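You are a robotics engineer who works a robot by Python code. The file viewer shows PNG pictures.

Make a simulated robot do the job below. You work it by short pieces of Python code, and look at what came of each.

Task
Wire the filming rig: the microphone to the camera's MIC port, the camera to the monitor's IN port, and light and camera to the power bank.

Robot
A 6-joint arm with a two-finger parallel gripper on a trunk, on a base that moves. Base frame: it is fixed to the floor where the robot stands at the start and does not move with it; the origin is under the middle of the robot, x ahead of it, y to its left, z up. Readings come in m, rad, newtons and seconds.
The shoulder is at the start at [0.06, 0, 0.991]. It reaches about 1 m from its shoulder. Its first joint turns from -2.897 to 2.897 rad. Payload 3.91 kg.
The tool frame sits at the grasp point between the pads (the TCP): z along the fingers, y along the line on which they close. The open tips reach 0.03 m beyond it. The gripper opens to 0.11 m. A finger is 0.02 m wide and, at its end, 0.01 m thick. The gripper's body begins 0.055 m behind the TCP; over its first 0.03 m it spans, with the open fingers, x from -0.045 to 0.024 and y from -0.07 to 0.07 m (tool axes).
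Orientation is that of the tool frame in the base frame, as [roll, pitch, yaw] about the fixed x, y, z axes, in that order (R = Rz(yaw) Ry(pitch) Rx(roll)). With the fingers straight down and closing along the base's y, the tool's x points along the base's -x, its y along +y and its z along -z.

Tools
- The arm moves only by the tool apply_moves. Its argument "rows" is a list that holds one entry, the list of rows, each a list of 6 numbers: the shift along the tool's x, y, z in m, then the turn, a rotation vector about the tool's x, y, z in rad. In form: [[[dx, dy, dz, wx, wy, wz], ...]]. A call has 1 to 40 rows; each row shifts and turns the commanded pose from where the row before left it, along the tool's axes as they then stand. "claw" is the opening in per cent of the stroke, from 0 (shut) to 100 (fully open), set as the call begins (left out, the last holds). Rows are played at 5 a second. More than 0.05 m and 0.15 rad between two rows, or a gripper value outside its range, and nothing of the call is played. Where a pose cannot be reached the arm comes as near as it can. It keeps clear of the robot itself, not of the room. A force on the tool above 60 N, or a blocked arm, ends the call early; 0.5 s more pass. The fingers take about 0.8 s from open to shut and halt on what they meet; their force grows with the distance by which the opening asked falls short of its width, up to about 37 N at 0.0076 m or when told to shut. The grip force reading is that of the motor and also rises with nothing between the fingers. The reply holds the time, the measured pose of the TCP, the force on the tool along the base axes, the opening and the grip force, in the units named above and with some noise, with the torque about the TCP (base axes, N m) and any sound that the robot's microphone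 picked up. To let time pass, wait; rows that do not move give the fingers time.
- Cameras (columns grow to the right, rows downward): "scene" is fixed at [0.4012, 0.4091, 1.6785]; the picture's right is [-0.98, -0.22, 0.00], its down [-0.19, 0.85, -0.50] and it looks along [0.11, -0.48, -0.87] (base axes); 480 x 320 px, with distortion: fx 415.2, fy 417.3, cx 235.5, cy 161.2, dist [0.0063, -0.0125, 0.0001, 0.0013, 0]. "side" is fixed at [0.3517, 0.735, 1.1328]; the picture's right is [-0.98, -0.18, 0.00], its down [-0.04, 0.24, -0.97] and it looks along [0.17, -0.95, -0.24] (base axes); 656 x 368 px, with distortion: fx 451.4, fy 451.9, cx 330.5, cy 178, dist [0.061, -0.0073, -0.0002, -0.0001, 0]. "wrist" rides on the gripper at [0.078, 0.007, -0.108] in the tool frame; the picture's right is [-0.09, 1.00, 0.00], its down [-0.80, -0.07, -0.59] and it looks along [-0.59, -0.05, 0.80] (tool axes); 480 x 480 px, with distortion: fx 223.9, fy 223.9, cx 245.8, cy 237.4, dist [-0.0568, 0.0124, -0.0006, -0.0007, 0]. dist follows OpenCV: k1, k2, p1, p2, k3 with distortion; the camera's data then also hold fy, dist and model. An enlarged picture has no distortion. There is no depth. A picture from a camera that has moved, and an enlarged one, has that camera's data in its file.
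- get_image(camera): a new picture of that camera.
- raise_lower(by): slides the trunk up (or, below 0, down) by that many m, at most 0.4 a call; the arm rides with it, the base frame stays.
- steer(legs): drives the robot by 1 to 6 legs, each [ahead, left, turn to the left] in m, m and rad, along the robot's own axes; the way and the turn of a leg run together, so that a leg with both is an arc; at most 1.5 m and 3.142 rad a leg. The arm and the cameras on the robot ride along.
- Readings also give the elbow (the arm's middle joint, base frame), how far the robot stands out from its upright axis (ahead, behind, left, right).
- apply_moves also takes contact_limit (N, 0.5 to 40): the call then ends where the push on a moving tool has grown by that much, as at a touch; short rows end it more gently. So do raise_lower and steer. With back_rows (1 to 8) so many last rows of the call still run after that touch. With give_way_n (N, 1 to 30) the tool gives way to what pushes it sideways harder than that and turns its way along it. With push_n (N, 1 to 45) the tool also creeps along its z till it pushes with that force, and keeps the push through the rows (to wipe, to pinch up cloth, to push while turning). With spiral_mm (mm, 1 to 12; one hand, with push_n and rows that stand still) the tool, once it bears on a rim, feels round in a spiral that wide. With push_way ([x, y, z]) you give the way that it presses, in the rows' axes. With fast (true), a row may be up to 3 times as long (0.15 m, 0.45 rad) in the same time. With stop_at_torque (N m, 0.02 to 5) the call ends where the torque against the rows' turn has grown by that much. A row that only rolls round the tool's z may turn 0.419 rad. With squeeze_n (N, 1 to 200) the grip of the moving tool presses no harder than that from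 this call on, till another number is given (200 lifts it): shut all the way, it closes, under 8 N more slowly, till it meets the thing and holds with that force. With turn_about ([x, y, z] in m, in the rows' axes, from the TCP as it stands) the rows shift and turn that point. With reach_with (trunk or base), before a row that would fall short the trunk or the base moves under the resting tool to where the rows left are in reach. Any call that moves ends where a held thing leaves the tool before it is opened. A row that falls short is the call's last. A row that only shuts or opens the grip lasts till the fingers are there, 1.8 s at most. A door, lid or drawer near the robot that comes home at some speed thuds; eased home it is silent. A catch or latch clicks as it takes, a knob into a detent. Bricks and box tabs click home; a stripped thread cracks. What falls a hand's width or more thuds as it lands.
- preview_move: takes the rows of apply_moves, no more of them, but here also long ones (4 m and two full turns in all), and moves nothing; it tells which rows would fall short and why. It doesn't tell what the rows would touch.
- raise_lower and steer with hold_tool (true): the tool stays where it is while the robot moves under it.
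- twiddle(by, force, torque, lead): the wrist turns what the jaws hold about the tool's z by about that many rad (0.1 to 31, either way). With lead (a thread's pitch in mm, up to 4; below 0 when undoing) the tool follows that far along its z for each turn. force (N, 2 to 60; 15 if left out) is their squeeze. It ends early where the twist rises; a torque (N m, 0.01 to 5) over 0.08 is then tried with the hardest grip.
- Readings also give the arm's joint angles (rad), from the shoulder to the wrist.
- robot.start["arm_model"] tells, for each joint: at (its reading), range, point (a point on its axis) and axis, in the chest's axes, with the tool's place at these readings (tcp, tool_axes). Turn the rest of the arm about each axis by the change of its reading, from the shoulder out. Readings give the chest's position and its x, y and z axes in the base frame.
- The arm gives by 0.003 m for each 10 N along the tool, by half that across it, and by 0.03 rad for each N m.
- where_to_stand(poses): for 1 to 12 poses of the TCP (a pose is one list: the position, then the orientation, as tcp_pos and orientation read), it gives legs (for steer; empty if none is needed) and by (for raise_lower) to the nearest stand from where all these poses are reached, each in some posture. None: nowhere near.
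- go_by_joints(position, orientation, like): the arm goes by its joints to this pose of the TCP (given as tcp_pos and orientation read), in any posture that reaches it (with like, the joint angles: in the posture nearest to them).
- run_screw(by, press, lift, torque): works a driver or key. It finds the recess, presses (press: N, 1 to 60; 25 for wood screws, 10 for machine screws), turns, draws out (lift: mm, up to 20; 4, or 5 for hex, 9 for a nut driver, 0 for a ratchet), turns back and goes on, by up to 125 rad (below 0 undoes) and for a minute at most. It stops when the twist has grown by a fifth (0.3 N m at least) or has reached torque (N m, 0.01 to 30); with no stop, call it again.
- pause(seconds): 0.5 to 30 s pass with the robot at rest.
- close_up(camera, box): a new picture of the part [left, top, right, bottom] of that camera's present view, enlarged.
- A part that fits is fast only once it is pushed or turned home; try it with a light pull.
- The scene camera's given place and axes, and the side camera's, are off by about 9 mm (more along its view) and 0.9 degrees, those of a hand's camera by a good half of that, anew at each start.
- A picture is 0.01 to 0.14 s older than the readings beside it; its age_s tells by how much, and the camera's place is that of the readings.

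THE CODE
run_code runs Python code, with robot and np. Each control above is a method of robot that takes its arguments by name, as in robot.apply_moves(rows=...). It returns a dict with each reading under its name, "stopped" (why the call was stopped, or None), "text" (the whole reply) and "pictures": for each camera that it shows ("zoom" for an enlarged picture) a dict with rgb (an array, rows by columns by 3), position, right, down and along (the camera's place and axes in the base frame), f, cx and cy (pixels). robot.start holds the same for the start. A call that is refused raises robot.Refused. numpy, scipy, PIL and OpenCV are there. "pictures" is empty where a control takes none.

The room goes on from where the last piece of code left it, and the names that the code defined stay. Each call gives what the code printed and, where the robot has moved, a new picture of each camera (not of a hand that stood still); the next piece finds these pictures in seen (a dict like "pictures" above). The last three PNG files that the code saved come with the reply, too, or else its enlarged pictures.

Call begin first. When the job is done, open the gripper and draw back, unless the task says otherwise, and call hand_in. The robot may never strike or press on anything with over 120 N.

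Request:
begin()

```text
The code runs in /workdir/runs/start0.
clock: 0.0
tcp_pos: [0.3261, -0.3617, 1.0468]
orientation: [3.14, 0.001, 3.141]
ft_force: [-0.8, 0.7, 0.0]
ft_torque: [0.01, -0.03, 0.05]
width: 0.1101
finger_force: 0.1
joint angles: [0.789, 0.384, 0.0, 1.492, 0.0, 1.265, -0.789]
elbow: [0.1427, -0.0817, 1.4098]
trunk travel left (down, up): [-0.406, 0.134]
robot x, y, heading: [0.0006, -0.0018, 0.001]
stands out: [0.426, 0.28, 0.28, 0.432]
chest position: [-0.0, -0.0006, 0.9918]
chest axes: [[1.0, 0.0, -0.0004], [0.0, 1.0, 0.001], [0.0004, -0.001, 1.0]]
at 0 s; pictures: scene, wrist, side
```

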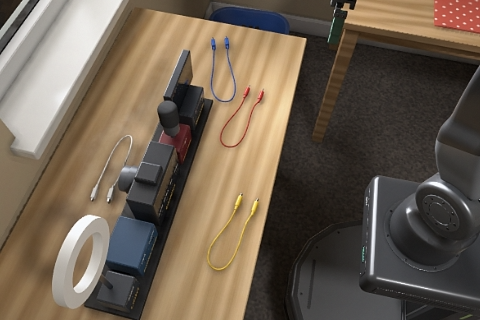

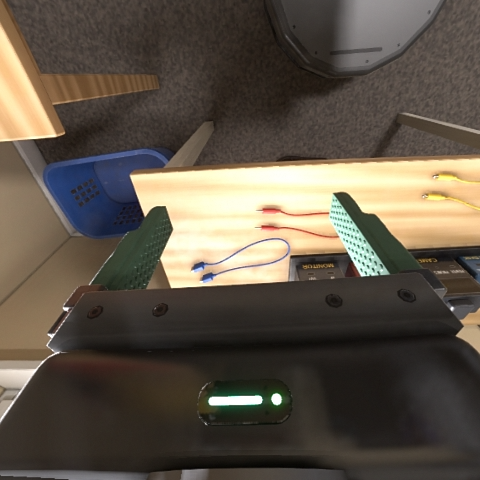

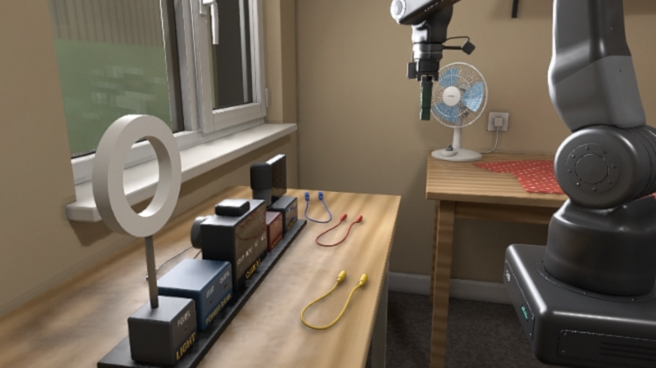

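```python
print(robot.start.keys())
for k,v in robot.start.items():
    if k!='pictures': print(k, v)
for k,p in robot.start['pictures'].items():
    print(k, {a:b for a,b in p.items() if a!='rgb'})
r=robot.close_up(camera='side', box=[110,170,330,368])
r=robot.close_up(camera='scene', box=[70,20,290,190])
r=robot.close_up(camera='scene', box=[70,150,290,320])
```

```text
dict_keys(['stopped', 'text', 'clock', 'tcp_pos', 'orientation', 'ft_force', 'ft_torque', 'width', 'finger_force', 'joint angles', 'elbow', 'trunk travel left (down, up)', 'robot x, y, heading', 'stands out', 'chest position', 'chest axes', 'pictures', 'arm_model'])
stopped None
text clock: 0.0
tcp_pos: [0.3261, -0.3617, 1.0468]
orientation: [3.14, 0.001, 3.141]
ft_force: [-0.8, 0.7, 0.0]
ft_torque: [0.01, -0.03, 0.05]
width: 0.1101
finger_force: 0.1
joint angles: [0.789, 0.384, 0.0, 1.492, 0.0, 1.265, -0.789]
elbow: [0.1427, -0.0817, 1.4098]
trunk travel left (down, up): [-0.406, 0.134]
robot x, y, heading: [0.0006, -0.0018, 0.001]
stands out: [0.426, 0.28, 0.28, 0.432]
chest position: [-0.0, -0.0006, 0.9918]
chest axes: [[1.0, 0.0, -0.0004], [0.0, 1.0, 0.001], [0.0004, -0.001, 1.0]]
clock 0.0
tcp_pos [0.3261, -0.3617, 1.0468]
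orientation [3.14, 0.001, 3.141]
ft_force [-0.8, 0.7, 0.0]
ft_torque [0.01, -0.03, 0.05]
width 0.1101
finger_force 0.1
joint angles [0.789, 0.384, 0.0, 1.492, 0.0, 1.265, -0.789]
elbow [0.1427, -0.0817, 1.4098]
trunk travel left (down, up) [-0.406, 0.134]
robot x, y, heading [0.0006, -0.0018, 0.001]
stands out [0.426, 0.28, 0.28, 0.432]
chest position [-0.0, -0.0006, 0.9918]
chest axes [[1.0, 0.0, -0.0004], [0.0, 1.0, 0.001], [0.0004, -0.001, 1.0]]
arm_model {'at': [0.78924, 0.38467, 0.0, 1.49173, -0.00017, 1.26536, -0.78906], 'range': [[-2.86234, 2.86234], [-1.46608, 2.05949], [0.0, 0.0], [0.03491, 2.6529], [-2.86234, 2.86234], [-2.00713, 2.00713], [-3.00197, 3.00197]], 'point': [[0.0597, 0.0008, -0.1799], [0.0596, 0.001, 0.0001], [0.0937, -0.0332, 0.1198], [0.1405, -0.0802, 0.4176], [0.2073, -0.1476, 0.3353], [0.3256, -0.3592, 0.262], [0.3256, -0.3593, 0.192]], 'axis': [[0.0004, -0.001, -1.0], [0.7098, 0.7044, -0.0005], [0.0, 0.0, 0.0], [0.7098, 0.7044, -0.0005], [0.6719, -0.6772, -0.2999], [0.7097, 0.7045, -0.0006], [0.0002, -0.0011, -1.0]], 'slides': [False, False, False, False, False, False, False], 'tcp': [0.3257, -0.3595, 0.057], 'tool_axes': [[-1.0, 0.0, -0.0002], [0.0, 1.0, -0.0011], [0.0002, -0.0011, -1.0]]}
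scene {'position': array([0.4012, 0.4091, 1.6785]), 'right': array([-0.9756, -0.2196,  0.    ]), 'down': array([-0.1905,  0.8465, -0.4971]), 'along': array([ 0.1092, -0.485 , -0.8677]), 'f': 415.2, 'cx': 235.5, 'cy': 161.2, 'fy': 417.3, 'dist': array([ 0.0063, -0.0125,  0.0001,  0.0013,  0.    ]), 'model': 'radial', 'age_s': 0.018}
wrist {'position': array([ 0.2496, -0.3547,  1.156 ]), 'right': array([8.760e-02, 9.961e-01, 8.000e-04]), 'down': array([ 0.8006, -0.0709,  0.595 ]), 'along': array([ 0.5927, -0.0514, -0.8038]), 'f': 223.9, 'cx': 245.8, 'cy': 237.4, 'fy': 223.9, 'dist': array([-0.0568,  0.0124, -0.0006, -0.0007,  0.    ]), 'model': 'radial', 'age_s': 0.042}
side {'position': array([0.3517, 0.735 , 1.1328]), 'right': array([-0.9837, -0.1795,  0.    ]), 'down': array([-0.0436,  0.2386, -0.9701]), 'along': array([ 0.1742, -0.9544, -0.2426]), 'f': 451.4, 'cx': 330.5, 'cy': 178.0, 'fy': 451.9, 'dist': array([ 0.061 , -0.0073, -0.0002, -0.0001,  0.    ]), 'model': 'radial', 'age_s': 0.029}
at 0 s; pictures: 002_zoom.png, 003_zoom.png, 004_zoom.png
```

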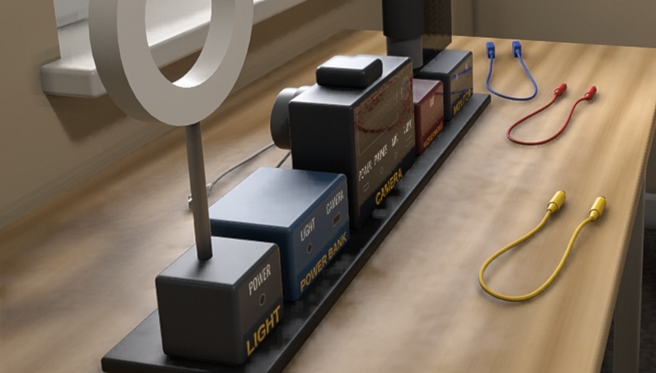

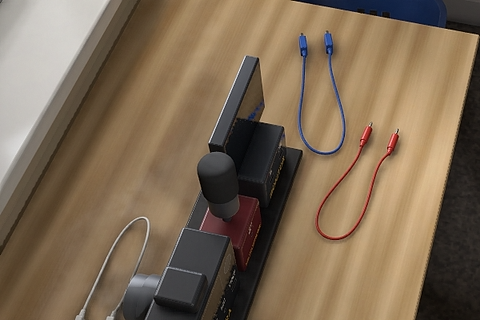

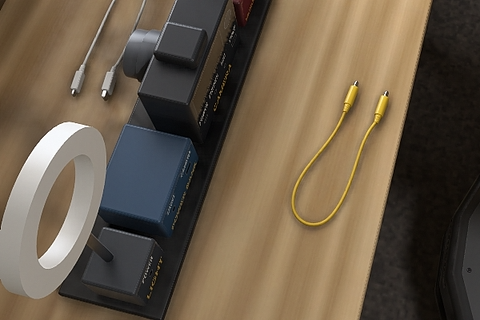

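```python
import cv2, os
from scipy.spatial.transform import Rotation as Rot
from PIL import Image, ImageDraw
np.set_printoptions(precision=4, suppress=True, linewidth=150)
def Kd(p):
    K=np.array([[p['f'],0,p['cx']],[0,p.get('fy',p['f']),p['cy']],[0,0,1.]])
    d=np.array(p.get('dist',np.zeros(5)),float)
    return K,d
def camR(p):
    R=np.array([p['right'],p['down'],p['along']],float).T
    U,S,V=np.linalg.svd(R); return U@V
def ray(p,uv):
    K,d=Kd(p)
    x=cv2.undistortPoints(np.array([[uv]],float),K,d)[0,0]
    v=camR(p)@np.array([x[0],x[1],1.]); return np.array(p['position'],float), v/np.linalg.norm(v)
def proj(p,P):
    K,d=Kd(p); P=np.atleast_2d(np.array(P,float))
    Q=(P-np.array(p['position']))@camR(p)
    return cv2.projectPoints(Q,np.zeros(3),np.zeros(3),K,d)[0][:,0]
def onplane(p,uv,ax,val):
    o,v=ray(p,uv); return o+v*(val-o[ax])/v[ax]
def tri(obs):
    A=np.zeros((3,3));b=np.zeros(3)
    rs=[ray(p,uv) for p,uv in obs]
    for o,v in rs:
        M=np.eye(3)-np.outer(v,v);A+=M;b+=M@o
    P=np.linalg.solve(A,b)
    return P,np.array([np.linalg.norm(np.cross(P-o,v)) for o,v in rs])
S=robot.start['pictures']
for n,a,b,c in [('yel1',(240,199),(343,275),(438,177)),('yel2',(255,204),(364,278),(428,197)),
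  ('red1',(247,92),(344,216),(268,227)),('red2',(261,96),(359,218),(272,210)),
  ('blue1',(213,43),(307,196),(209,277)),('blue2',(226,42),(321,196),(199,266)),('corner',(306,38),(401,196),(131,174))]:
    print(n,tri([(S['scene'],a),(S['side'],b)]), tri([(S['scene'],a),(S['wrist'],c)]))
```

```text
yel1 (array([ 0.473 , -0.0023,  0.7669]), array([0.0095, 0.0095])) (array([0.4603, 0.0012, 0.7528]), array([0.0243, 0.0243]))
yel2 (array([0.435 , 0.0029, 0.767 ]), array([0.0098, 0.0098])) (array([ 0.4582, -0.0051,  0.7613]), array([0.0143, 0.0143]))
red1 (array([ 0.5222, -0.325 ,  0.767 ]), array([0.0112, 0.0112])) (array([ 0.531 , -0.3324,  0.7503]), array([0.0057, 0.0057]))
red2 (array([ 0.4827, -0.3207,  0.7655]), array([0.0099, 0.0099])) (array([ 0.488 , -0.3235,  0.7543]), array([0.0068, 0.0068]))
blue1 (array([ 0.6585, -0.4878,  0.7656]), array([0.0141, 0.0141])) (array([ 0.6721, -0.4909,  0.7533]), array([0.006, 0.006]))
blue2 (array([ 0.6209, -0.5026,  0.7633]), array([0.0149, 0.0149])) (array([ 0.6362, -0.5104,  0.7471]), array([0.0055, 0.0055]))
corner (array([ 0.3894, -0.5845,  0.751 ]), array([0.0119, 0.0119])) (array([ 0.3958, -0.603 ,  0.726 ]), array([0.0075, 0.0075]))
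at 0 s; pictures: none, as the robot has not moved
```

```python
def topview(p,z,xr,yr,res):
    xs=np.arange(xr[1],xr[0],-res); ys=np.arange(yr[1],yr[0],-res)
    X,Y=np.meshgrid(xs,ys,indexing='ij')
    P=np.stack([X,Y,np.full_like(X,z)],-1).reshape(-1,3)
    uv=proj(p,P).reshape(X.shape+(2,)).astype(np.float32)
    im=cv2.remap(p['rgb'],uv[...,0],uv[...,1],cv2.INTER_CUBIC)
    return im
def grid(im,xr,yr,res,step):
    im=Image.fromarray(im); d=ImageDraw.Draw(im)
    for x in np.arange(np.ceil(xr[0]/step)*step,xr[1],step):
        r=(xr[1]-x)/res; d.line([(0,r),(im.size[0],r)],fill=(0,255,255),width=1); d.text((2,r),'%.2f'%x,fill=(255,255,255))
    for y in np.arange(np.ceil(yr[0]/step)*step,yr[1],step):
        c=(yr[1]-y)/res; d.line([(c,0),(c,im.size[1])],fill=(0,255,255),width=1); d.text((c+2,2),'%.2f'%y,fill=(255,255,255))
    return im
xr,yr=(0.3,1.0),(-0.65,0.35)
grid(topview(S['scene'],0.752,xr,yr,0.001),xr,yr,0.001,0.1).save('top.png')
import inspect
print([m for m in dir(robot) if not m.startswith('_')])
```

```text
['Refused', 'start']
at 0 s; pictures: top.png
```

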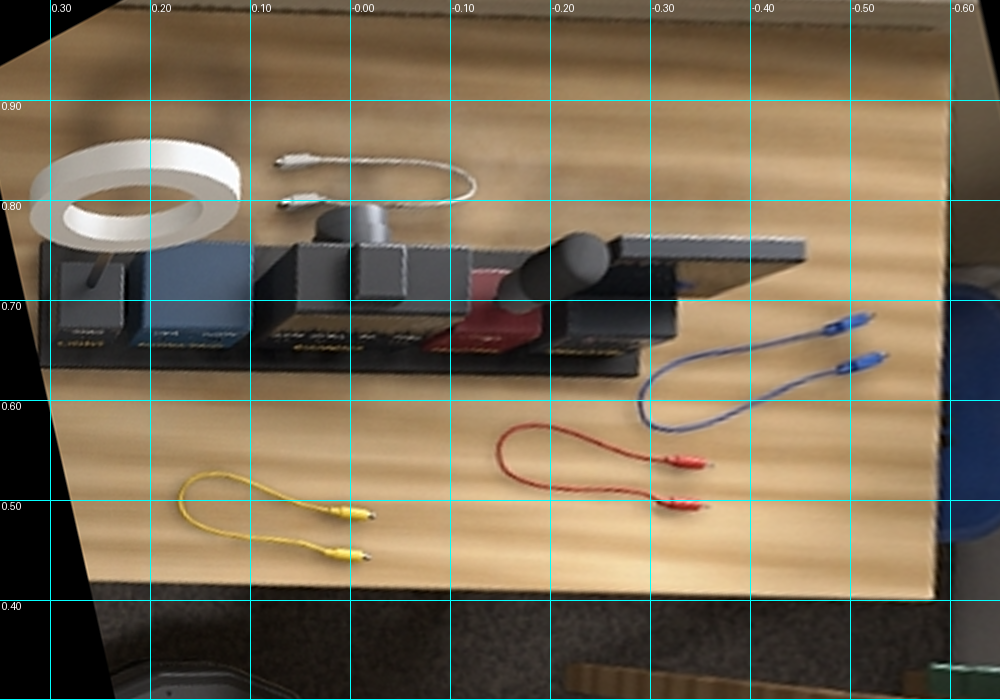

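```python
R0=np.diag([-1.,1,-1])
def ori(yaw=0,tilt=0,roll=0):
    return Rot.from_euler('z',yaw,degrees=True).as_matrix()@Rot.from_euler('x',roll,degrees=True).as_matrix()@Rot.from_euler('y',-tilt,degrees=True).as_matrix()@R0
def Rof(r): return Rot.from_euler('xyz',r['orientation']).as_matrix()
def rpy(R): return list(Rot.from_matrix(R).as_euler('xyz'))
last=robot.start
def cur(): return np.array(last['tcp_pos']), Rof(last)
def mkrows(p0,Ra,way,step=0.03,astep=0.12):
    rows=[]
    for p1,R1 in way:
        p1=np.array(p1,float)
        rv=Rot.from_matrix(Ra.T@R1).as_rotvec()
        n=int(max(1,np.ceil(np.linalg.norm(p1-p0)/step),np.ceil(np.linalg.norm(rv)/astep)))
        Rc=Ra.copy()
        for i in range(n):
            rows.append([float(a) for a in list(Rc.T@((p1-p0)/n))+list(rv/n)])
            Rc=Rc@Rot.from_rotvec(rv/n).as_matrix()
        p0,Ra=p1,R1
    return rows
def show(r):
    print('t',r['clock'],'p',r['tcp_pos'],'o',r['orientation'],'F',r['ft_force'],'T',r['ft_torque'],'w',r['width'],'ff',r['finger_force'],'stop',r['stopped'])
def act(name,quiet=False,**kw):
    global last
    r=getattr(robot,name)(**kw)
    if 'tcp_pos' in r: last=r
    if not quiet: show(r)
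    return r
def go(p,R=None,step=0.03,astep=0.12,still=0,**kw):
    p0,Ra=cur()
    if R is None: R=Ra
    rows=mkrows(p0,Ra,[(p,R)],step,astep)+[[0.]*6]*still
    return act('apply_moves',rows=[rows],**kw)
def prev(way):
    p0,Ra=cur()
    print(robot.preview_move(rows=[mkrows(p0,Ra,way,0.1,0.3)])['text'])
prev([([0.5,-0.22,0.9],ori(0,30)),([0.52,-0.22,0.83],ori(0,30)),([0.52,0.0,0.83],ori(0,30)),([0.52,0.25,0.83],ori(0,30))])
r=go([0.50,-0.22,0.88],ori(0,30))
print(r['text'])
```

```text
would fall short: row 7, 8, 9, 10 (row 7: the arm can't take that pose from this posture; short by 0.05 m and 0.017 rad; another posture of the arm reaches the last pose; with reach_with the robot looks for a place from which the rows are in reach)
t 3.5 p [0.499, -0.2183, 0.8813] o [-3.139, 0.52, -3.138] F [-0.4, 0.1, 0.2] T [0.03, 0.0, -0.01] w 0.1101 ff 0.0 stop None
clock: 3.5
tcp_pos: [0.499, -0.2183, 0.8813]
orientation: [-3.139, 0.52, -3.138]
ft_force: [-0.4, 0.1, 0.2]
ft_torque: [0.03, 0.0, -0.01]
width: 0.1101
finger_force: 0.0
joint angles: [0.438, 0.6, 0.0, 1.747, 0.606, 0.379, -0.962]
elbow: [0.2414, -0.0868, 1.3748]
joints allow a turn about the tool's z of: [4.014, -1.92]
trunk travel left (down, up): [-0.406, 0.134]
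robot x, y, heading: [0.0006, -0.0018, 0.001]
stands out: [0.523, 0.28, 0.28, 0.288]
chest position: [0.0004, -0.0003, 0.9918]
chest axes: [[1.0, 0.0, -0.0009], [0.0, 1.0, 0.0007], [0.0009, -0.0007, 1.0]]
at 3 s; pictures: scene, wrist, side
```

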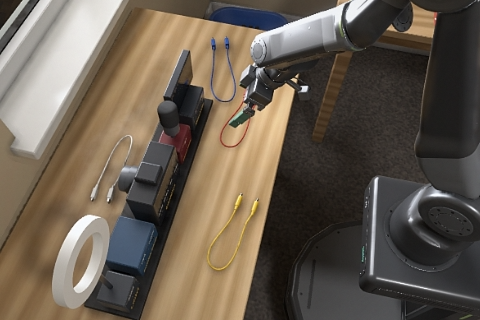

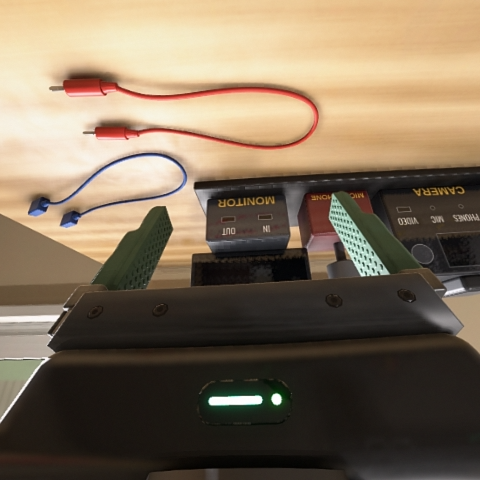

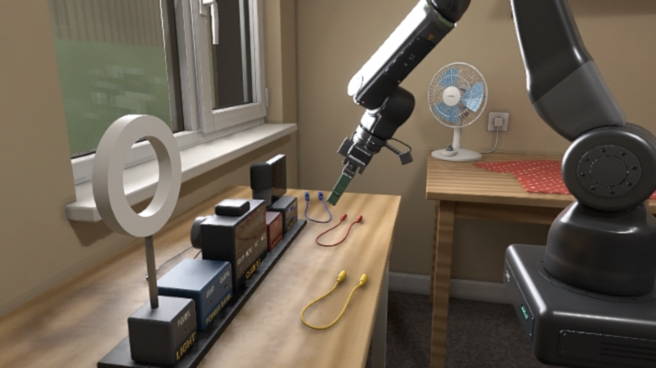

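```python
SHOTS={}
def zoom(box,name=None,cam='wrist',flip=True,up=2):
    r=robot.close_up(camera=cam,box=[int(b) for b in box]); p=r['pictures']['zoom']
    p['tcp']=cur()
    if name:
        SHOTS[name]=p
        im=Image.fromarray(p['rgb'])
        if flip and cam=='wrist': im=im.rotate(180)
        if up>1: im=im.resize((im.size[0]*up,im.size[1]*up),Image.BICUBIC)
        im.save(name+'.png')
    return p
p=zoom([195,170,295,270],'m0'); print({a:b for a,b in p.items() if a!='rgb'},p['rgb'].shape)
p=zoom([370,160,480,270],'c0')
p=zoom([20,50,200,230],'r0')
AM=robot.start['arm_model']
def fk(q):
    T=np.eye(4)
    for i in range(7):
        a=np.array(AM['axis'][i]); 
        if not a.any(): continue
        Rm=Rot.from_rotvec(a/np.linalg.norm(a)*(q[i]-AM['at'][i])).as_matrix(); pt=np.array(AM['point'][i])
        Ti=np.eye(4);Ti[:3,:3]=Rm;Ti[:3,3]=pt-Rm@pt;T=T@Ti
    return T[:3,:3]@np.array(AM['tcp'])+T[:3,3], T[:3,:3]@np.array(AM['tool_axes']).T
from scipy.optimize import least_squares
def ik(p,R,chest,q0):
    idx=[0,1,3,4,5,6]
    def f(x):
        q=np.zeros(7);q[idx]=x;pp,RR=fk(q)
        return np.r_[pp+chest-p,0.3*Rot.from_matrix(RR.T@R).as_rotvec()]
    s=least_squares(f,np.array(q0)[idx]);q=np.zeros(7);q[idx]=s.x
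    return q,np.abs(s.fun).max()
print(fk(last['joint angles'])[0]+last['chest position'])
for ch in [(0,0,0.99),(-0.15,0,0.99),(-0.15,0,0.85),(0,0,0.85),(-0.25,0,0.85),(0,0,0.75),(-0.1,0,0.75)]:
    print(ch)
    for P in [(0.45,0,0.78),(0.6,0,0.8),(0.6,0.25,0.8)]:
        print('  ',P,ik(np.array(P),ori(0,25),np.array(ch),[0,0.6,0,1.5,0,0.6,0]))
```

```text
{'position': array([ 0.3772, -0.2112,  0.9375]), 'right': array([0.0749, 0.9962, 0.0424]), 'down': array([ 0.3984, -0.0689,  0.9147]), 'along': array([ 0.9141, -0.0517, -0.4021]), 'f': 1066.6, 'cx': 243.7, 'cy': 323.6, 'age_s': 0.029, 'tcp': (array([ 0.499 , -0.2183,  0.8813]), array([[-0.8678, -0.0023,  0.4969],
       [-0.0031,  1.    , -0.0008],
       [-0.4969, -0.0022, -0.8678]]))} (480, 480, 3)
[ 0.4992 -0.2165  0.8833]
(0, 0, 0.99)
   (0.45, 0, 0.78) (array([-0.1568,  0.7627,  0.    ,  2.0198,  0.735 , -0.0971, -0.5899]), np.float64(1.6759926779741363e-12))
   (0.6, 0, 0.8) (array([-0.1   ,  0.8585,  0.    ,  1.811 , -0.7659,  0.0564,  0.8564]), np.float64(0.0008734667510152989))
   (0.6, 0.25, 0.8) (array([-0.5871,  0.9353,  0.    ,  1.6139, -0.828 ,  0.3222,  1.3447]), np.float64(3.3417145627596936e-14))
(-0.15, 0, 0.99)
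   (0.45, 0, 0.78) (array([-0.1083,  0.9006,  0.    ,  1.7757, -0.5843,  0.0535,  0.6828]), np.float64(0.004354505502498635))
   (0.6, 0, 0.8) (array([-0.1059,  1.0521,  0.    ,  1.2027, -0.0997,  0.4549,  0.1862]), np.float64(1.4155143723826313e-10))
   (0.6, 0.25, 0.8) (array([-0.4849,  1.1429,  0.    ,  1.0365, -0.3543,  0.6005,  0.7422]), np.float64(3.7811697826198905e-13))
(-0.15, 0, 0.85)
   (0.45, 0, 0.78) (array([-0.1401,  0.6057,  0.    ,  1.6786, -0.1402,  0.4287,  0.2554]), np.float64(1.9945156637390937e-13))
   (0.6, 0, 0.8) (array([-0.106 ,  0.8471,  0.    ,  1.1383, -0.0662,  0.7235,  0.1463]), np.float64(4.783344369863559e-12))
   (0.6, 0.25, 0.8) (array([-0.4874,  0.9564,  0.    ,  0.9605, -0.2649,  0.8516,  0.6252]), np.float64(1.5002287776613543e-09))
(0, 0, 0.85)
   (0.45, 0, 0.78) (array([-0.1971,  0.3588,  0.    ,  2.1448, -0.376 ,  0.2247,  0.5469]), np.float64(2.7113866707395573e-12))
   (0.6, 0, 0.8) (array([-0.1404,  0.5704,  0.    ,  1.6594, -0.1257,  0.4829,  0.2393]), np.float64(4.434551343414696e-14))
   (0.6, 0.25, 0.8) (array([-0.6165,  0.6887,  0.    ,  1.5025, -0.4256,  0.6306,  0.9224]), np.float64(5.621995411520874e-14))
(-0.25, 0, 0.85)
   (0.45, 0, 0.78) (array([-0.1154,  0.778 ,  0.    ,  1.3427, -0.086 ,  0.5892,  0.1768]), np.float64(2.7742307403267107e-14))
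   (0.6, 0, 0.8) (array([-0.091 ,  1.0786,  0.    ,  0.6757, -0.0459,  0.9534,  0.1097]), np.float64(5.069563768778096e-09))
   (0.6, 0.25, 0.8) (array([-0.4256,  1.22  ,  0.    ,  0.4112, -0.1943,  1.1164,  0.4766]), np.float64(2.1505019986989282e-13))
(0, 0, 0.75)
   (0.45, 0, 0.78) (array([-0.2095,  0.1323,  0.    ,  1.971 , -0.1511,  0.6162,  0.3146]), np.float64(2.8786029115934753e-09))
   (0.6, 0, 0.8) (array([-0.1407,  0.4265,  0.    ,  1.5304, -0.0853,  0.7543,  0.1905]), np.float64(2.1094237467877974e-15))
   (0.6, 0.25, 0.8) (array([-0.6209,  0.5635,  0.    ,  1.3686, -0.3252,  0.8736,  0.7889]), np.float64(1.7251529985643088e-12))
(-0.1, 0, 0.75)
   (0.45, 0, 0.78) (array([-0.158 ,  0.349 ,  0.    ,  1.7064, -0.1075,  0.6578,  0.2291]), np.float64(2.631074694332533e-13))
   (0.6, 0, 0.8) (array([-0.1154,  0.6361,  0.    ,  1.2045, -0.0626,  0.8685,  0.1457]), np.float64(3.1921324408070737e-13))
   (0.6, 0.25, 0.8) (array([-0.5261,  0.759 ,  0.    ,  1.0303, -0.2564,  0.9844,  0.6291]), np.float64(1.2643237975229645e-10))
at 3 s; pictures: m0.png, c0.png, r0.png
```

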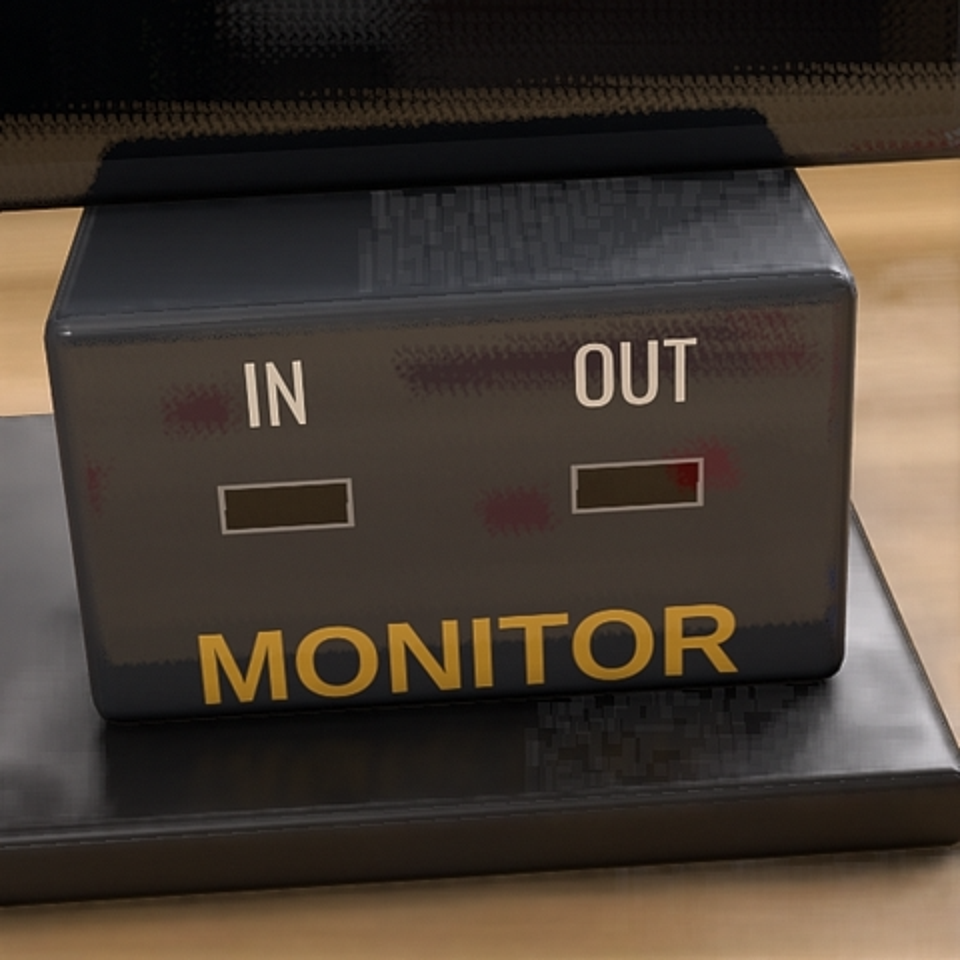

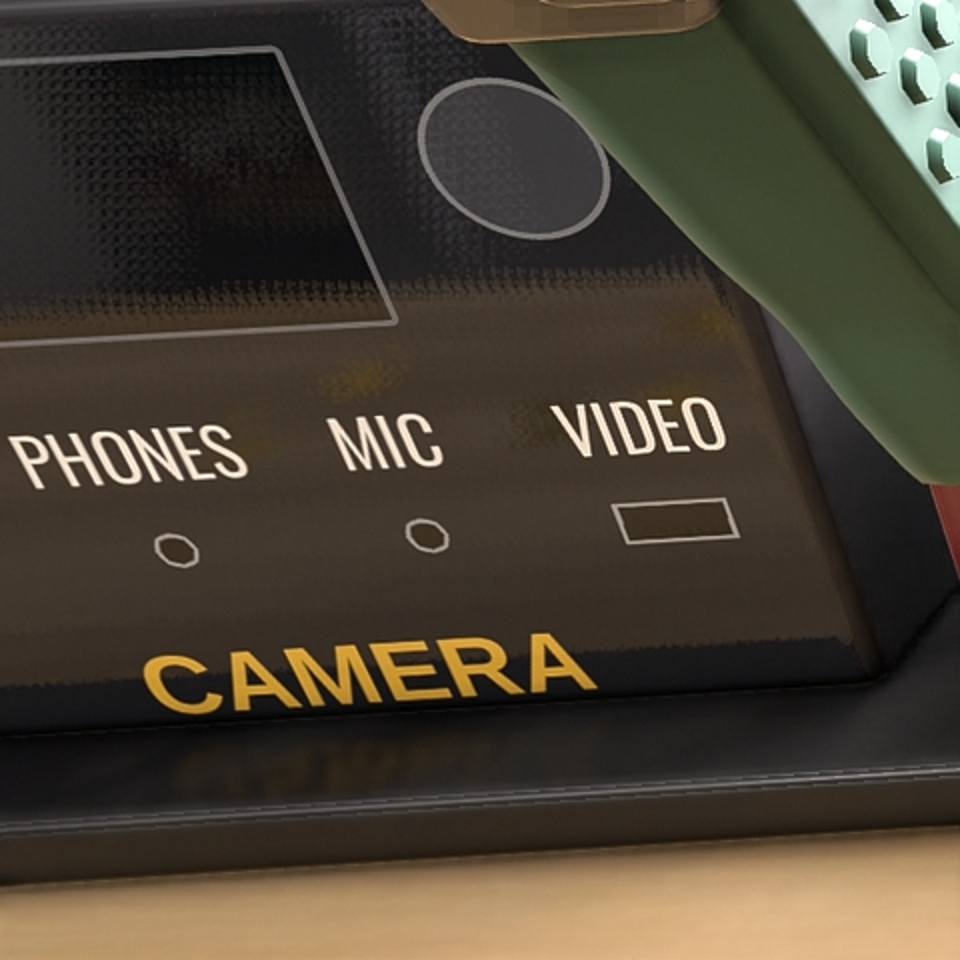

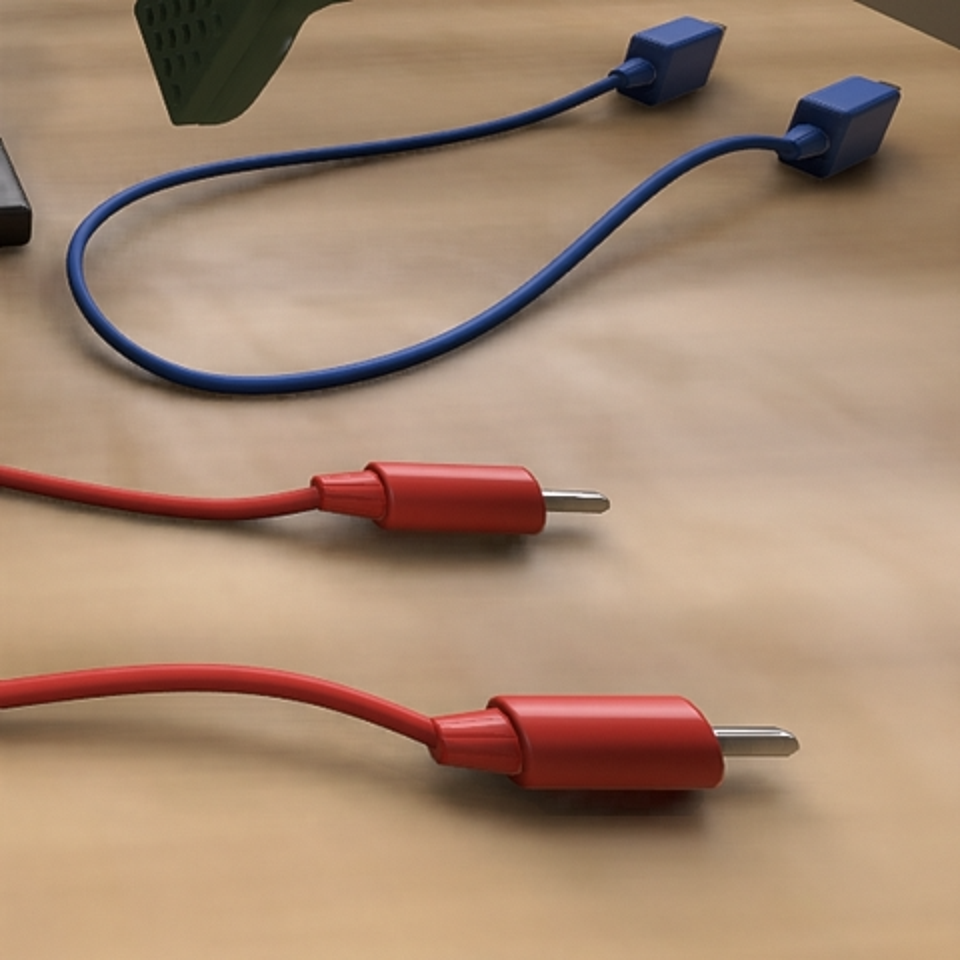

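```python
r=act('raise_lower',by=-0.2,hold_tool=True); print(r['text'])
prev([([0.52,-0.1,0.86],ori(0,30)),([0.52,0.0,0.86],ori(0,30)),([0.52,0.25,0.86],ori(0,30))])
r=go([0.53,0.0,0.86],ori(0,30)); print(r['joint angles'])
```

```text
t 7.0 p [0.5001, -0.217, 0.8831] o [-3.139, 0.522, -3.138] F [0.2, -0.3, 0.7] T [-0.01, 0.03, 0.05] w 0.1101 ff 0.0 stop None
clock: 7.0
tcp_pos: [0.5001, -0.217, 0.8831]
orientation: [-3.139, 0.522, -3.138]
ft_force: [0.2, -0.3, 0.7]
ft_torque: [-0.01, 0.03, 0.05]
width: 0.1101
finger_force: 0.0
joint angles: [0.415, 0.269, 0.0, 1.564, 0.271, 0.843, -0.55]
elbow: [0.119, -0.0277, 1.2178]
trunk travel left (down, up): [-0.206, 0.334]
robot x, y, heading: [0.0006, -0.0018, 0.001]
stands out: [0.523, 0.28, 0.28, 0.288]
chest position: [-0.0002, -0.0004, 0.7919]
chest axes: [[1.0, 0.0, -0.0005], [0.0, 1.0, 0.0005], [0.0005, -0.0005, 1.0]]
every row is in reach
t 9.6 p [0.5299, -0.0016, 0.8589] o [-3.139, 0.52, -3.138] F [-0.1, 0.3, -0.3] T [-0.01, 0.0, -0.01] w 0.1101 ff 0.1 stop None
[-0.173, 0.232, 0.0, 1.765, -0.145, 0.635, 0.264]
at 10 s; pictures: scene, wrist, side
```

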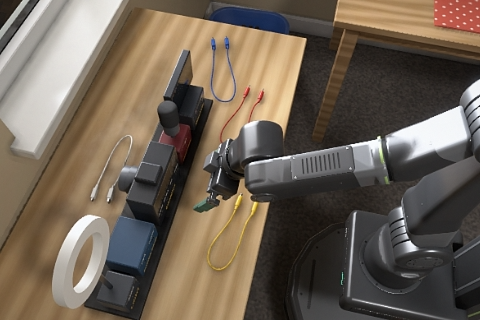

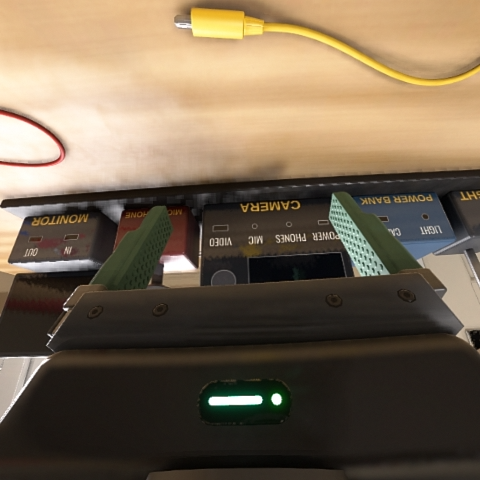

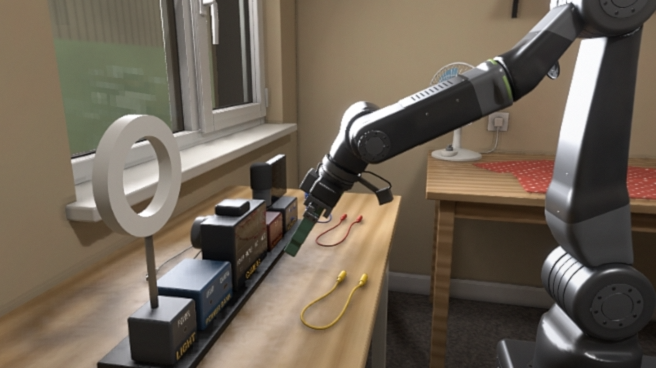

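```python
p=zoom([200,160,340,300],'c1')
p=zoom([165,0,285,120],'y1')
r=go([0.53,0.2,0.86],ori(0,30)); print(r['joint angles'])
W=robot.get_image(camera='wrist')['pictures']['wrist']
p=zoom([160,140,340,320],'l1')
```

```text
t 11.9 p [0.5307, 0.2013, 0.8612] o [3.136, 0.526, 3.139] F [0.4, -0.4, -0.1] T [0.01, 0.01, -0.01] w 0.1101 ff 0.1 stop None
[-0.641, 0.346, 0.0, 1.674, -0.457, 0.738, 0.923]
at 12 s; pictures: scene, wrist, side, c1.png, y1.png, l1.png
```

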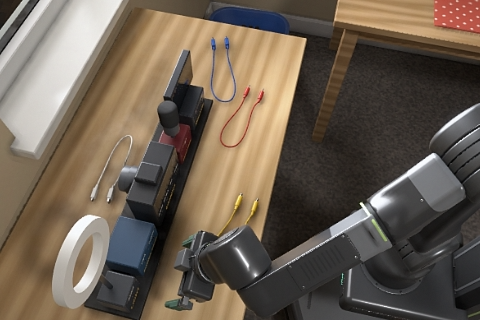

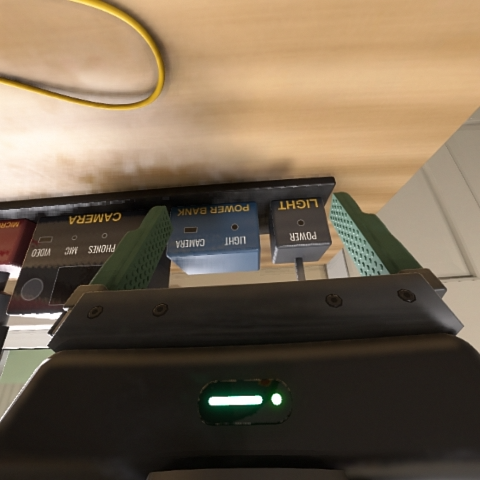

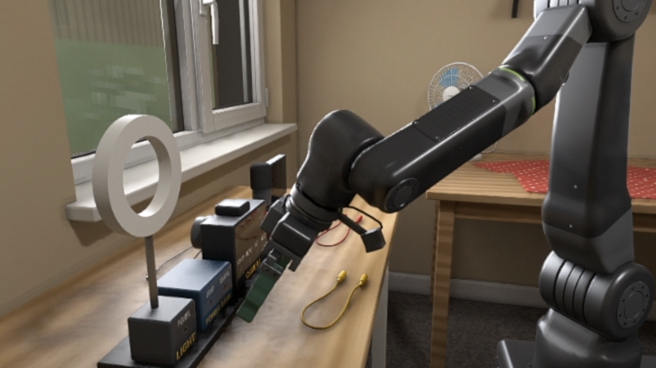

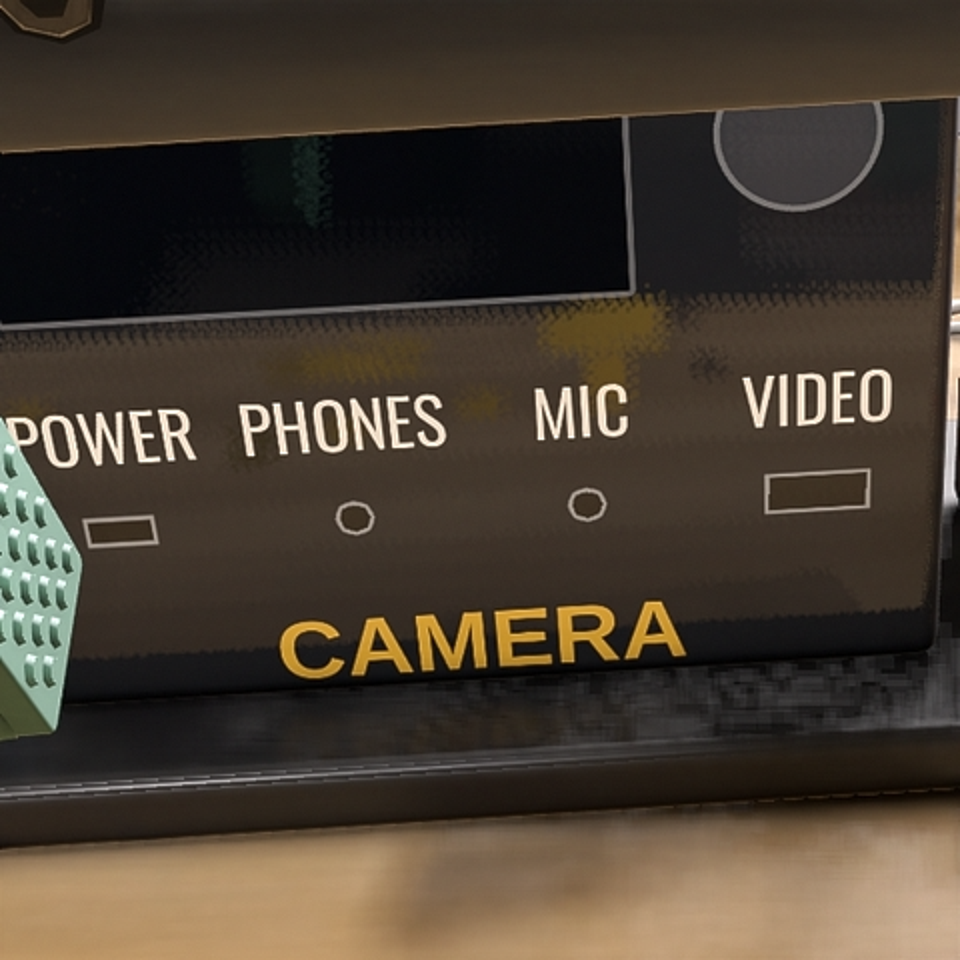

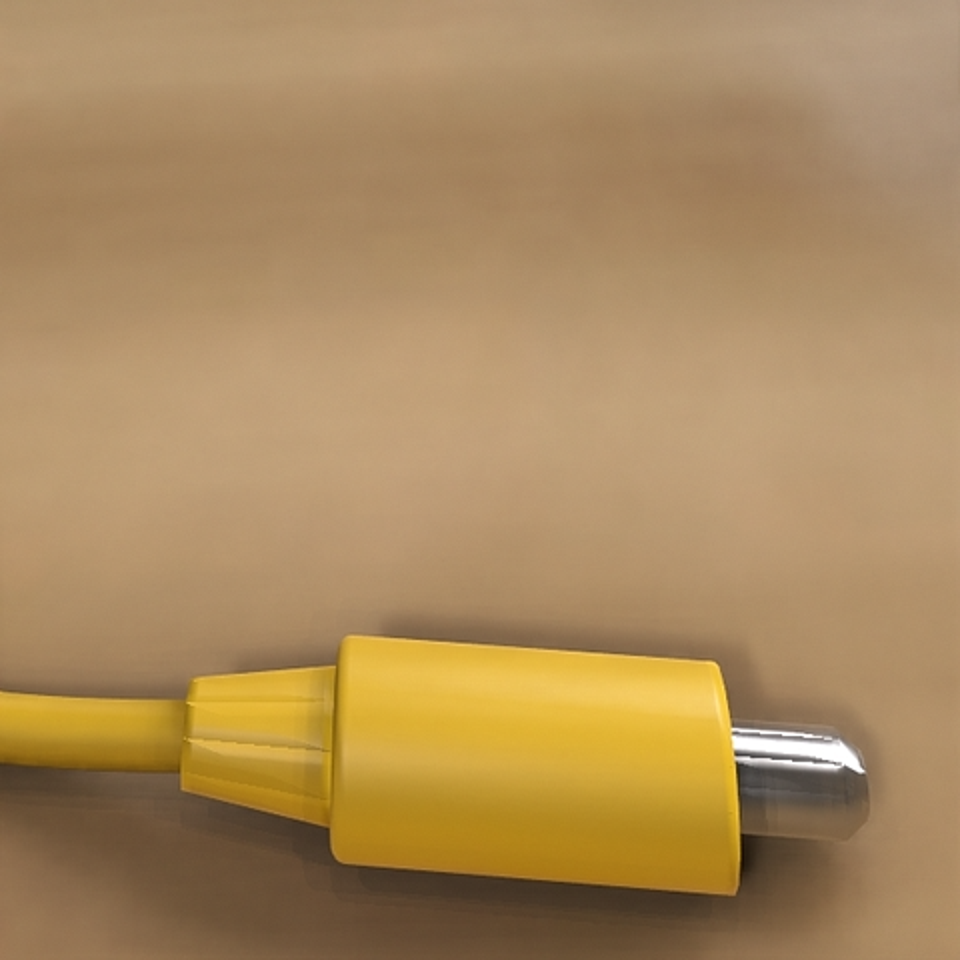

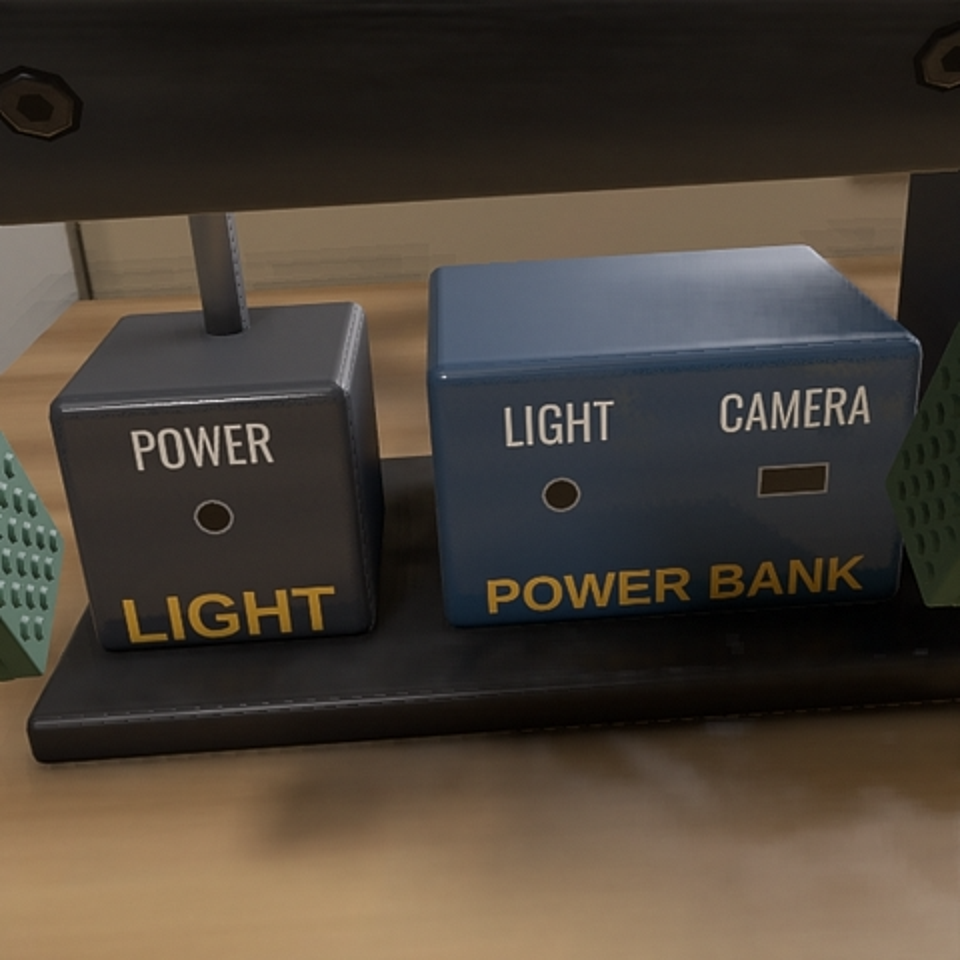

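```python
def uf(U,V,up=2): return ((480*up-U-0.5)/up-0.5+0.0,(480*up-V-0.5)/up-0.5)
print(tri([(SHOTS['c0'],uf(427,535)),(SHOTS['c1'],uf(587,504))]))
print(tri([(SHOTS['c0'],uf(675,521)),(SHOTS['c1'],uf(817,491))]))
print(tri([(SHOTS['c0'],uf(177,550)),(SHOTS['c1'],uf(355,518))]))
x0=tri([(SHOTS['c0'],uf(427,535)),(SHOTS['c1'],uf(587,504))])[0][0]
PORT={}
for n,s,uv in [('mon_out','m0',(637,485)),('mon_in','m0',(286,506)),('video','c1',(817,491)),('mic','c1',(587,504)),('phones','c1',(355,518)),('cpow','c1',(121,531)),('bcam','l1',(793,480)),('blight','l1',(561,494)),('light','l1',(214,516))]:
    PORT[n]=onplane(SHOTS[s],uf(*uv),0,x0); print(n,PORT[n])
```

```text
(array([0.6181, 0.0029, 0.8088]), array([0.0008, 0.0008]))
(array([ 0.6172, -0.0329,  0.8085]), array([0.0007, 0.0007]))
(array([0.6188, 0.0386, 0.8088]), array([0.0008, 0.0008]))
mon_out [ 0.6181 -0.2452  0.8055]
mon_in [ 0.6181 -0.2     0.8062]
video [ 0.6181 -0.0332  0.8073]
mic [0.6181 0.0028 0.8079]
phones [0.6181 0.0385 0.8083]
cpow [0.6181 0.0739 0.8089]
bcam [0.6181 0.1376 0.811 ]
blight [0.6181 0.1848 0.8119]
light [0.6181 0.2534 0.813 ]
at 12 s; pictures: none, as the robot has not moved
```

```python
import time
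SIZE={'mon_out':(16,6),'mon_in':(16,6),'video':(16,6),'mic':(5.5,5.5),'phones':(5.5,5.5),'cpow':(10.5,4.5),'bcam':(14,6),'blight':(7.5,7.5),'light':(7.5,7.5)}
def rect_face(p,C,half=0.02,res=0.0001):
    a=np.arange(half,-half,-res)
    Z,Y=np.meshgrid(C[2]+a,C[1]+a,indexing='ij')
    P=np.stack([np.full_like(Z,C[0]),Y,Z],-1)
    uv=proj(p,P.reshape(-1,3)).reshape(Z.shape+(2,)).astype(np.float32)
    return cv2.remap(p['rgb'],uv[...,0],uv[...,1],cv2.INTER_CUBIC),uv
def detect(p,name,C,half=0.02):
    im,uv=rect_face(p,C,half)
    g=im.min(2).astype(np.float32)
    g=cv2.GaussianBlur(g,(0,0),1.0)
    th=cv2.morphologyEx(g,cv2.MORPH_TOPHAT,np.ones((15,15),np.uint8))
    best=None
    for t in (35,25,18,12):
        cs,h=cv2.findContours((th>t).astype(np.uint8),cv2.RETR_CCOMP,cv2.CHAIN_APPROX_NONE)
        for i,c in enumerate(cs):
            if h[0][i][3]!=-1 or h[0][i][2]==-1: continue
            x,y,w,hh=cv2.boundingRect(c); sw,sh=SIZE[name]
            if abs(w/10-sw)>2 or abs(hh/10-sh)>1.8: continue
            if cv2.contourArea(c)<0.92*cv2.contourArea(cv2.convexHull(c)): continue
            m=cv2.moments(c); cx,cy=m['m10']/m['m00'],m['m01']/m['m00']
            d=np.hypot(cx-half*1e4,(cy-half*1e4)*1.5)
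            if d<110 and (best is None or d<best[0]): best=(d,cx,cy,w,hh)
        if best: break
    if not best: return None,im
    _,cx,cy,w,hh=best
    pt=[float(cv2.getRectSubPix(np.ascontiguousarray(uv[...,k]),(1,1),(cx,cy))[0,0]) for k in (0,1)]
    im=im.copy(); cv2.circle(im,(int(cx),int(cy)),3,(0,255,0),-1)
    return (pt,w/10,hh/10),im
OBS=[];VIEWS=[]
def zoom_at(W,P,half=40,name=None,cam='wrist',**kw):
    u,v=proj(W,P)[0]; H,Wd=W['rgb'].shape[:2]
    hw=half*Wd/H
    l=int(np.clip(u-hw,0,Wd-2*hw)); t=int(np.clip(v-half,0,H-2*half))
    return zoom([l,t,l+2*hw,t+2*half],name,cam,**kw)
def survey():
    W=robot.get_image(camera='wrist')['pictures']['wrist']; W['tcp']=cur(); VIEWS.append(W); out=[]
    for n,P in PORT.items():
        u,v=proj(W,P)[0]
        if (P-W['position'])@W['along']<0.05 or not(15<u<465 and 15<v<280): continue
        if np.linalg.norm(P-W['position'])>0.38: continue
        p=zoom_at(W,P)
        d,im=detect(p,n,P)
        if d: OBS.append((len(VIEWS)-1,n,p,d[0])); out.append((n,d[1],d[2]))
    print(len(VIEWS)-1,out)
t0=time.time()
survey(); print(time.time()-t0)
go([0.52,0.12,0.87],ori(25,30),still=2); survey()
go([0.52,0.15,0.87],ori(-30,20),still=2); survey()
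go([0.53,0.05,0.87],ori(0,5),still=2); survey()
print(time.time()-t0)
```

```text
0 [('video', 17.3, 7.3), ('mic', 6.3, 5.9), ('phones', 6.3, 5.9), ('bcam', 14.3, 6.8), ('blight', 7.8, 7.6), ('light', 7.7, 7.5)]
7.63011908531189
t 13.2 p [0.5201, 0.1177, 0.8703] o [-3.141, 0.529, -2.711] F [-0.4, 0.8, -0.9] T [-0.01, -0.01, -0.02] w 0.1101 ff 0.1 stop None
1 [('video', 16.9, 7.3), ('mic', 6.2, 6.0), ('phones', 6.1, 5.9), ('bcam', 14.3, 7.0), ('blight', 7.7, 7.6), ('light', 7.7, 7.5)]
t 15.5 p [0.5196, 0.1522, 0.868] o [-3.136, 0.346, 2.62] F [0.4, -0.1, -0.2] T [0.0, -0.02, 0.02] w 0.1101 ff 0.0 stop None
2 [('video', 17.3, 7.3), ('mic', 6.4, 6.1), ('phones', 6.2, 5.8), ('cpow', 10.8, 5.2), ('bcam', 14.2, 6.8), ('light', 7.6, 7.5)]
t 17.0 p [0.5315, 0.049, 0.8706] o [3.138, 0.085, -3.136] F [0.1, 0.4, 0.2] T [0.0, -0.02, 0.01] w 0.1101 ff 0.1 stop None
3 [('mon_in', 17.7, 7.5), ('video', 16.7, 7.2), ('mic', 6.1, 5.8), ('phones', 6.0, 5.7), ('cpow', 10.7, 5.5), ('bcam', 13.9, 7.0), ('light', 7.4, 7.4)]
36.32044768333435
at 17 s; pictures: scene, wrist, side, 054_zoom.png, 055_zoom.png, 056_zoom.png
```

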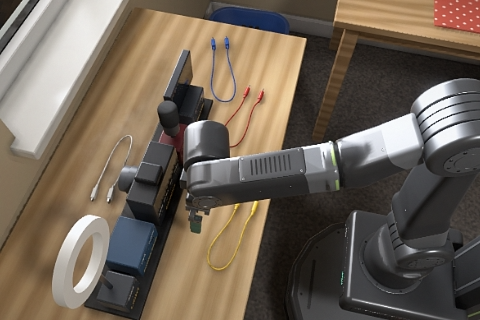

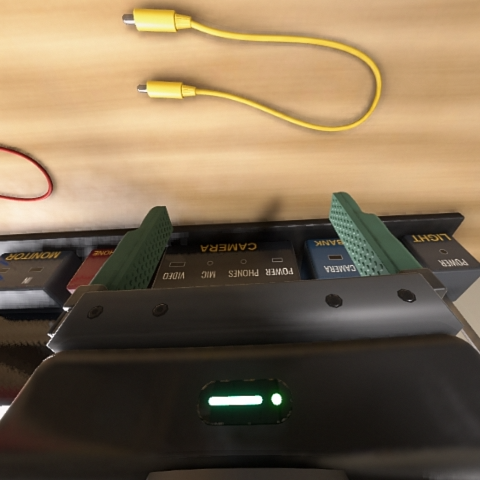

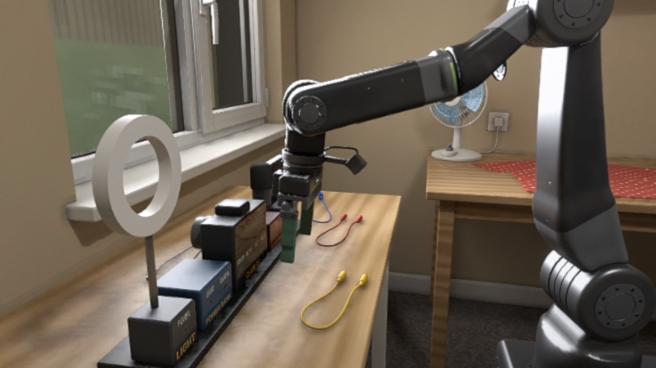

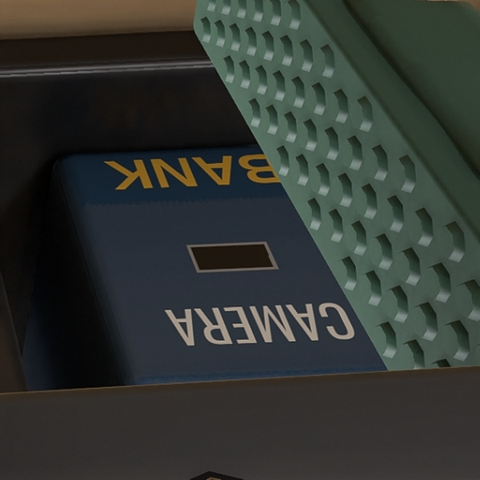

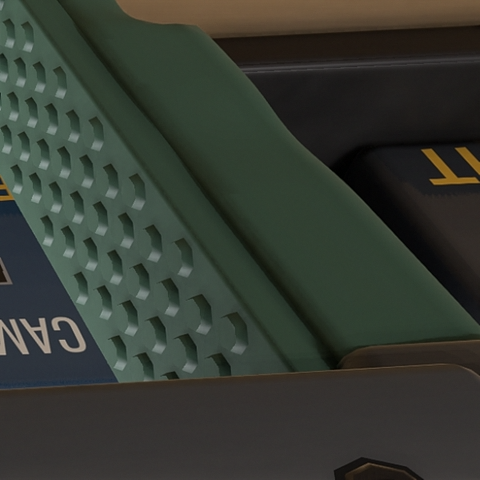

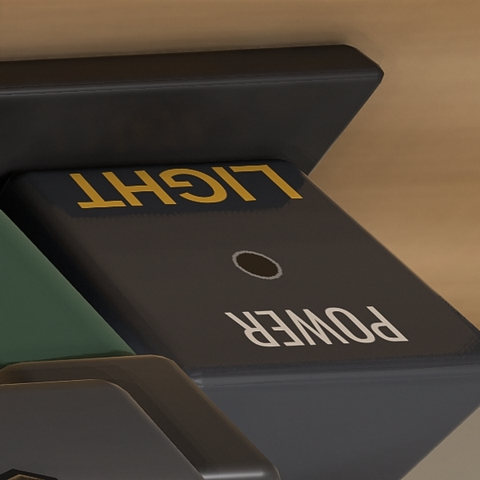

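```python
go([0.54,-0.11,0.86],ori(0,30),still=2)
p=zoom([190,160,310,280],'mi0')
print(onplane(p,(240,240),0,x0))
```

```text
t 19.5 p [0.538, -0.1117, 0.8598] o [-3.133, 0.524, 3.142] F [0.3, 0.2, 0.0] T [0.03, 0.0, -0.01] w 0.1101 ff 0.1 stop None
[ 0.6181 -0.11    0.8079]
at 20 s; pictures: scene, wrist, side, mi0.png
```

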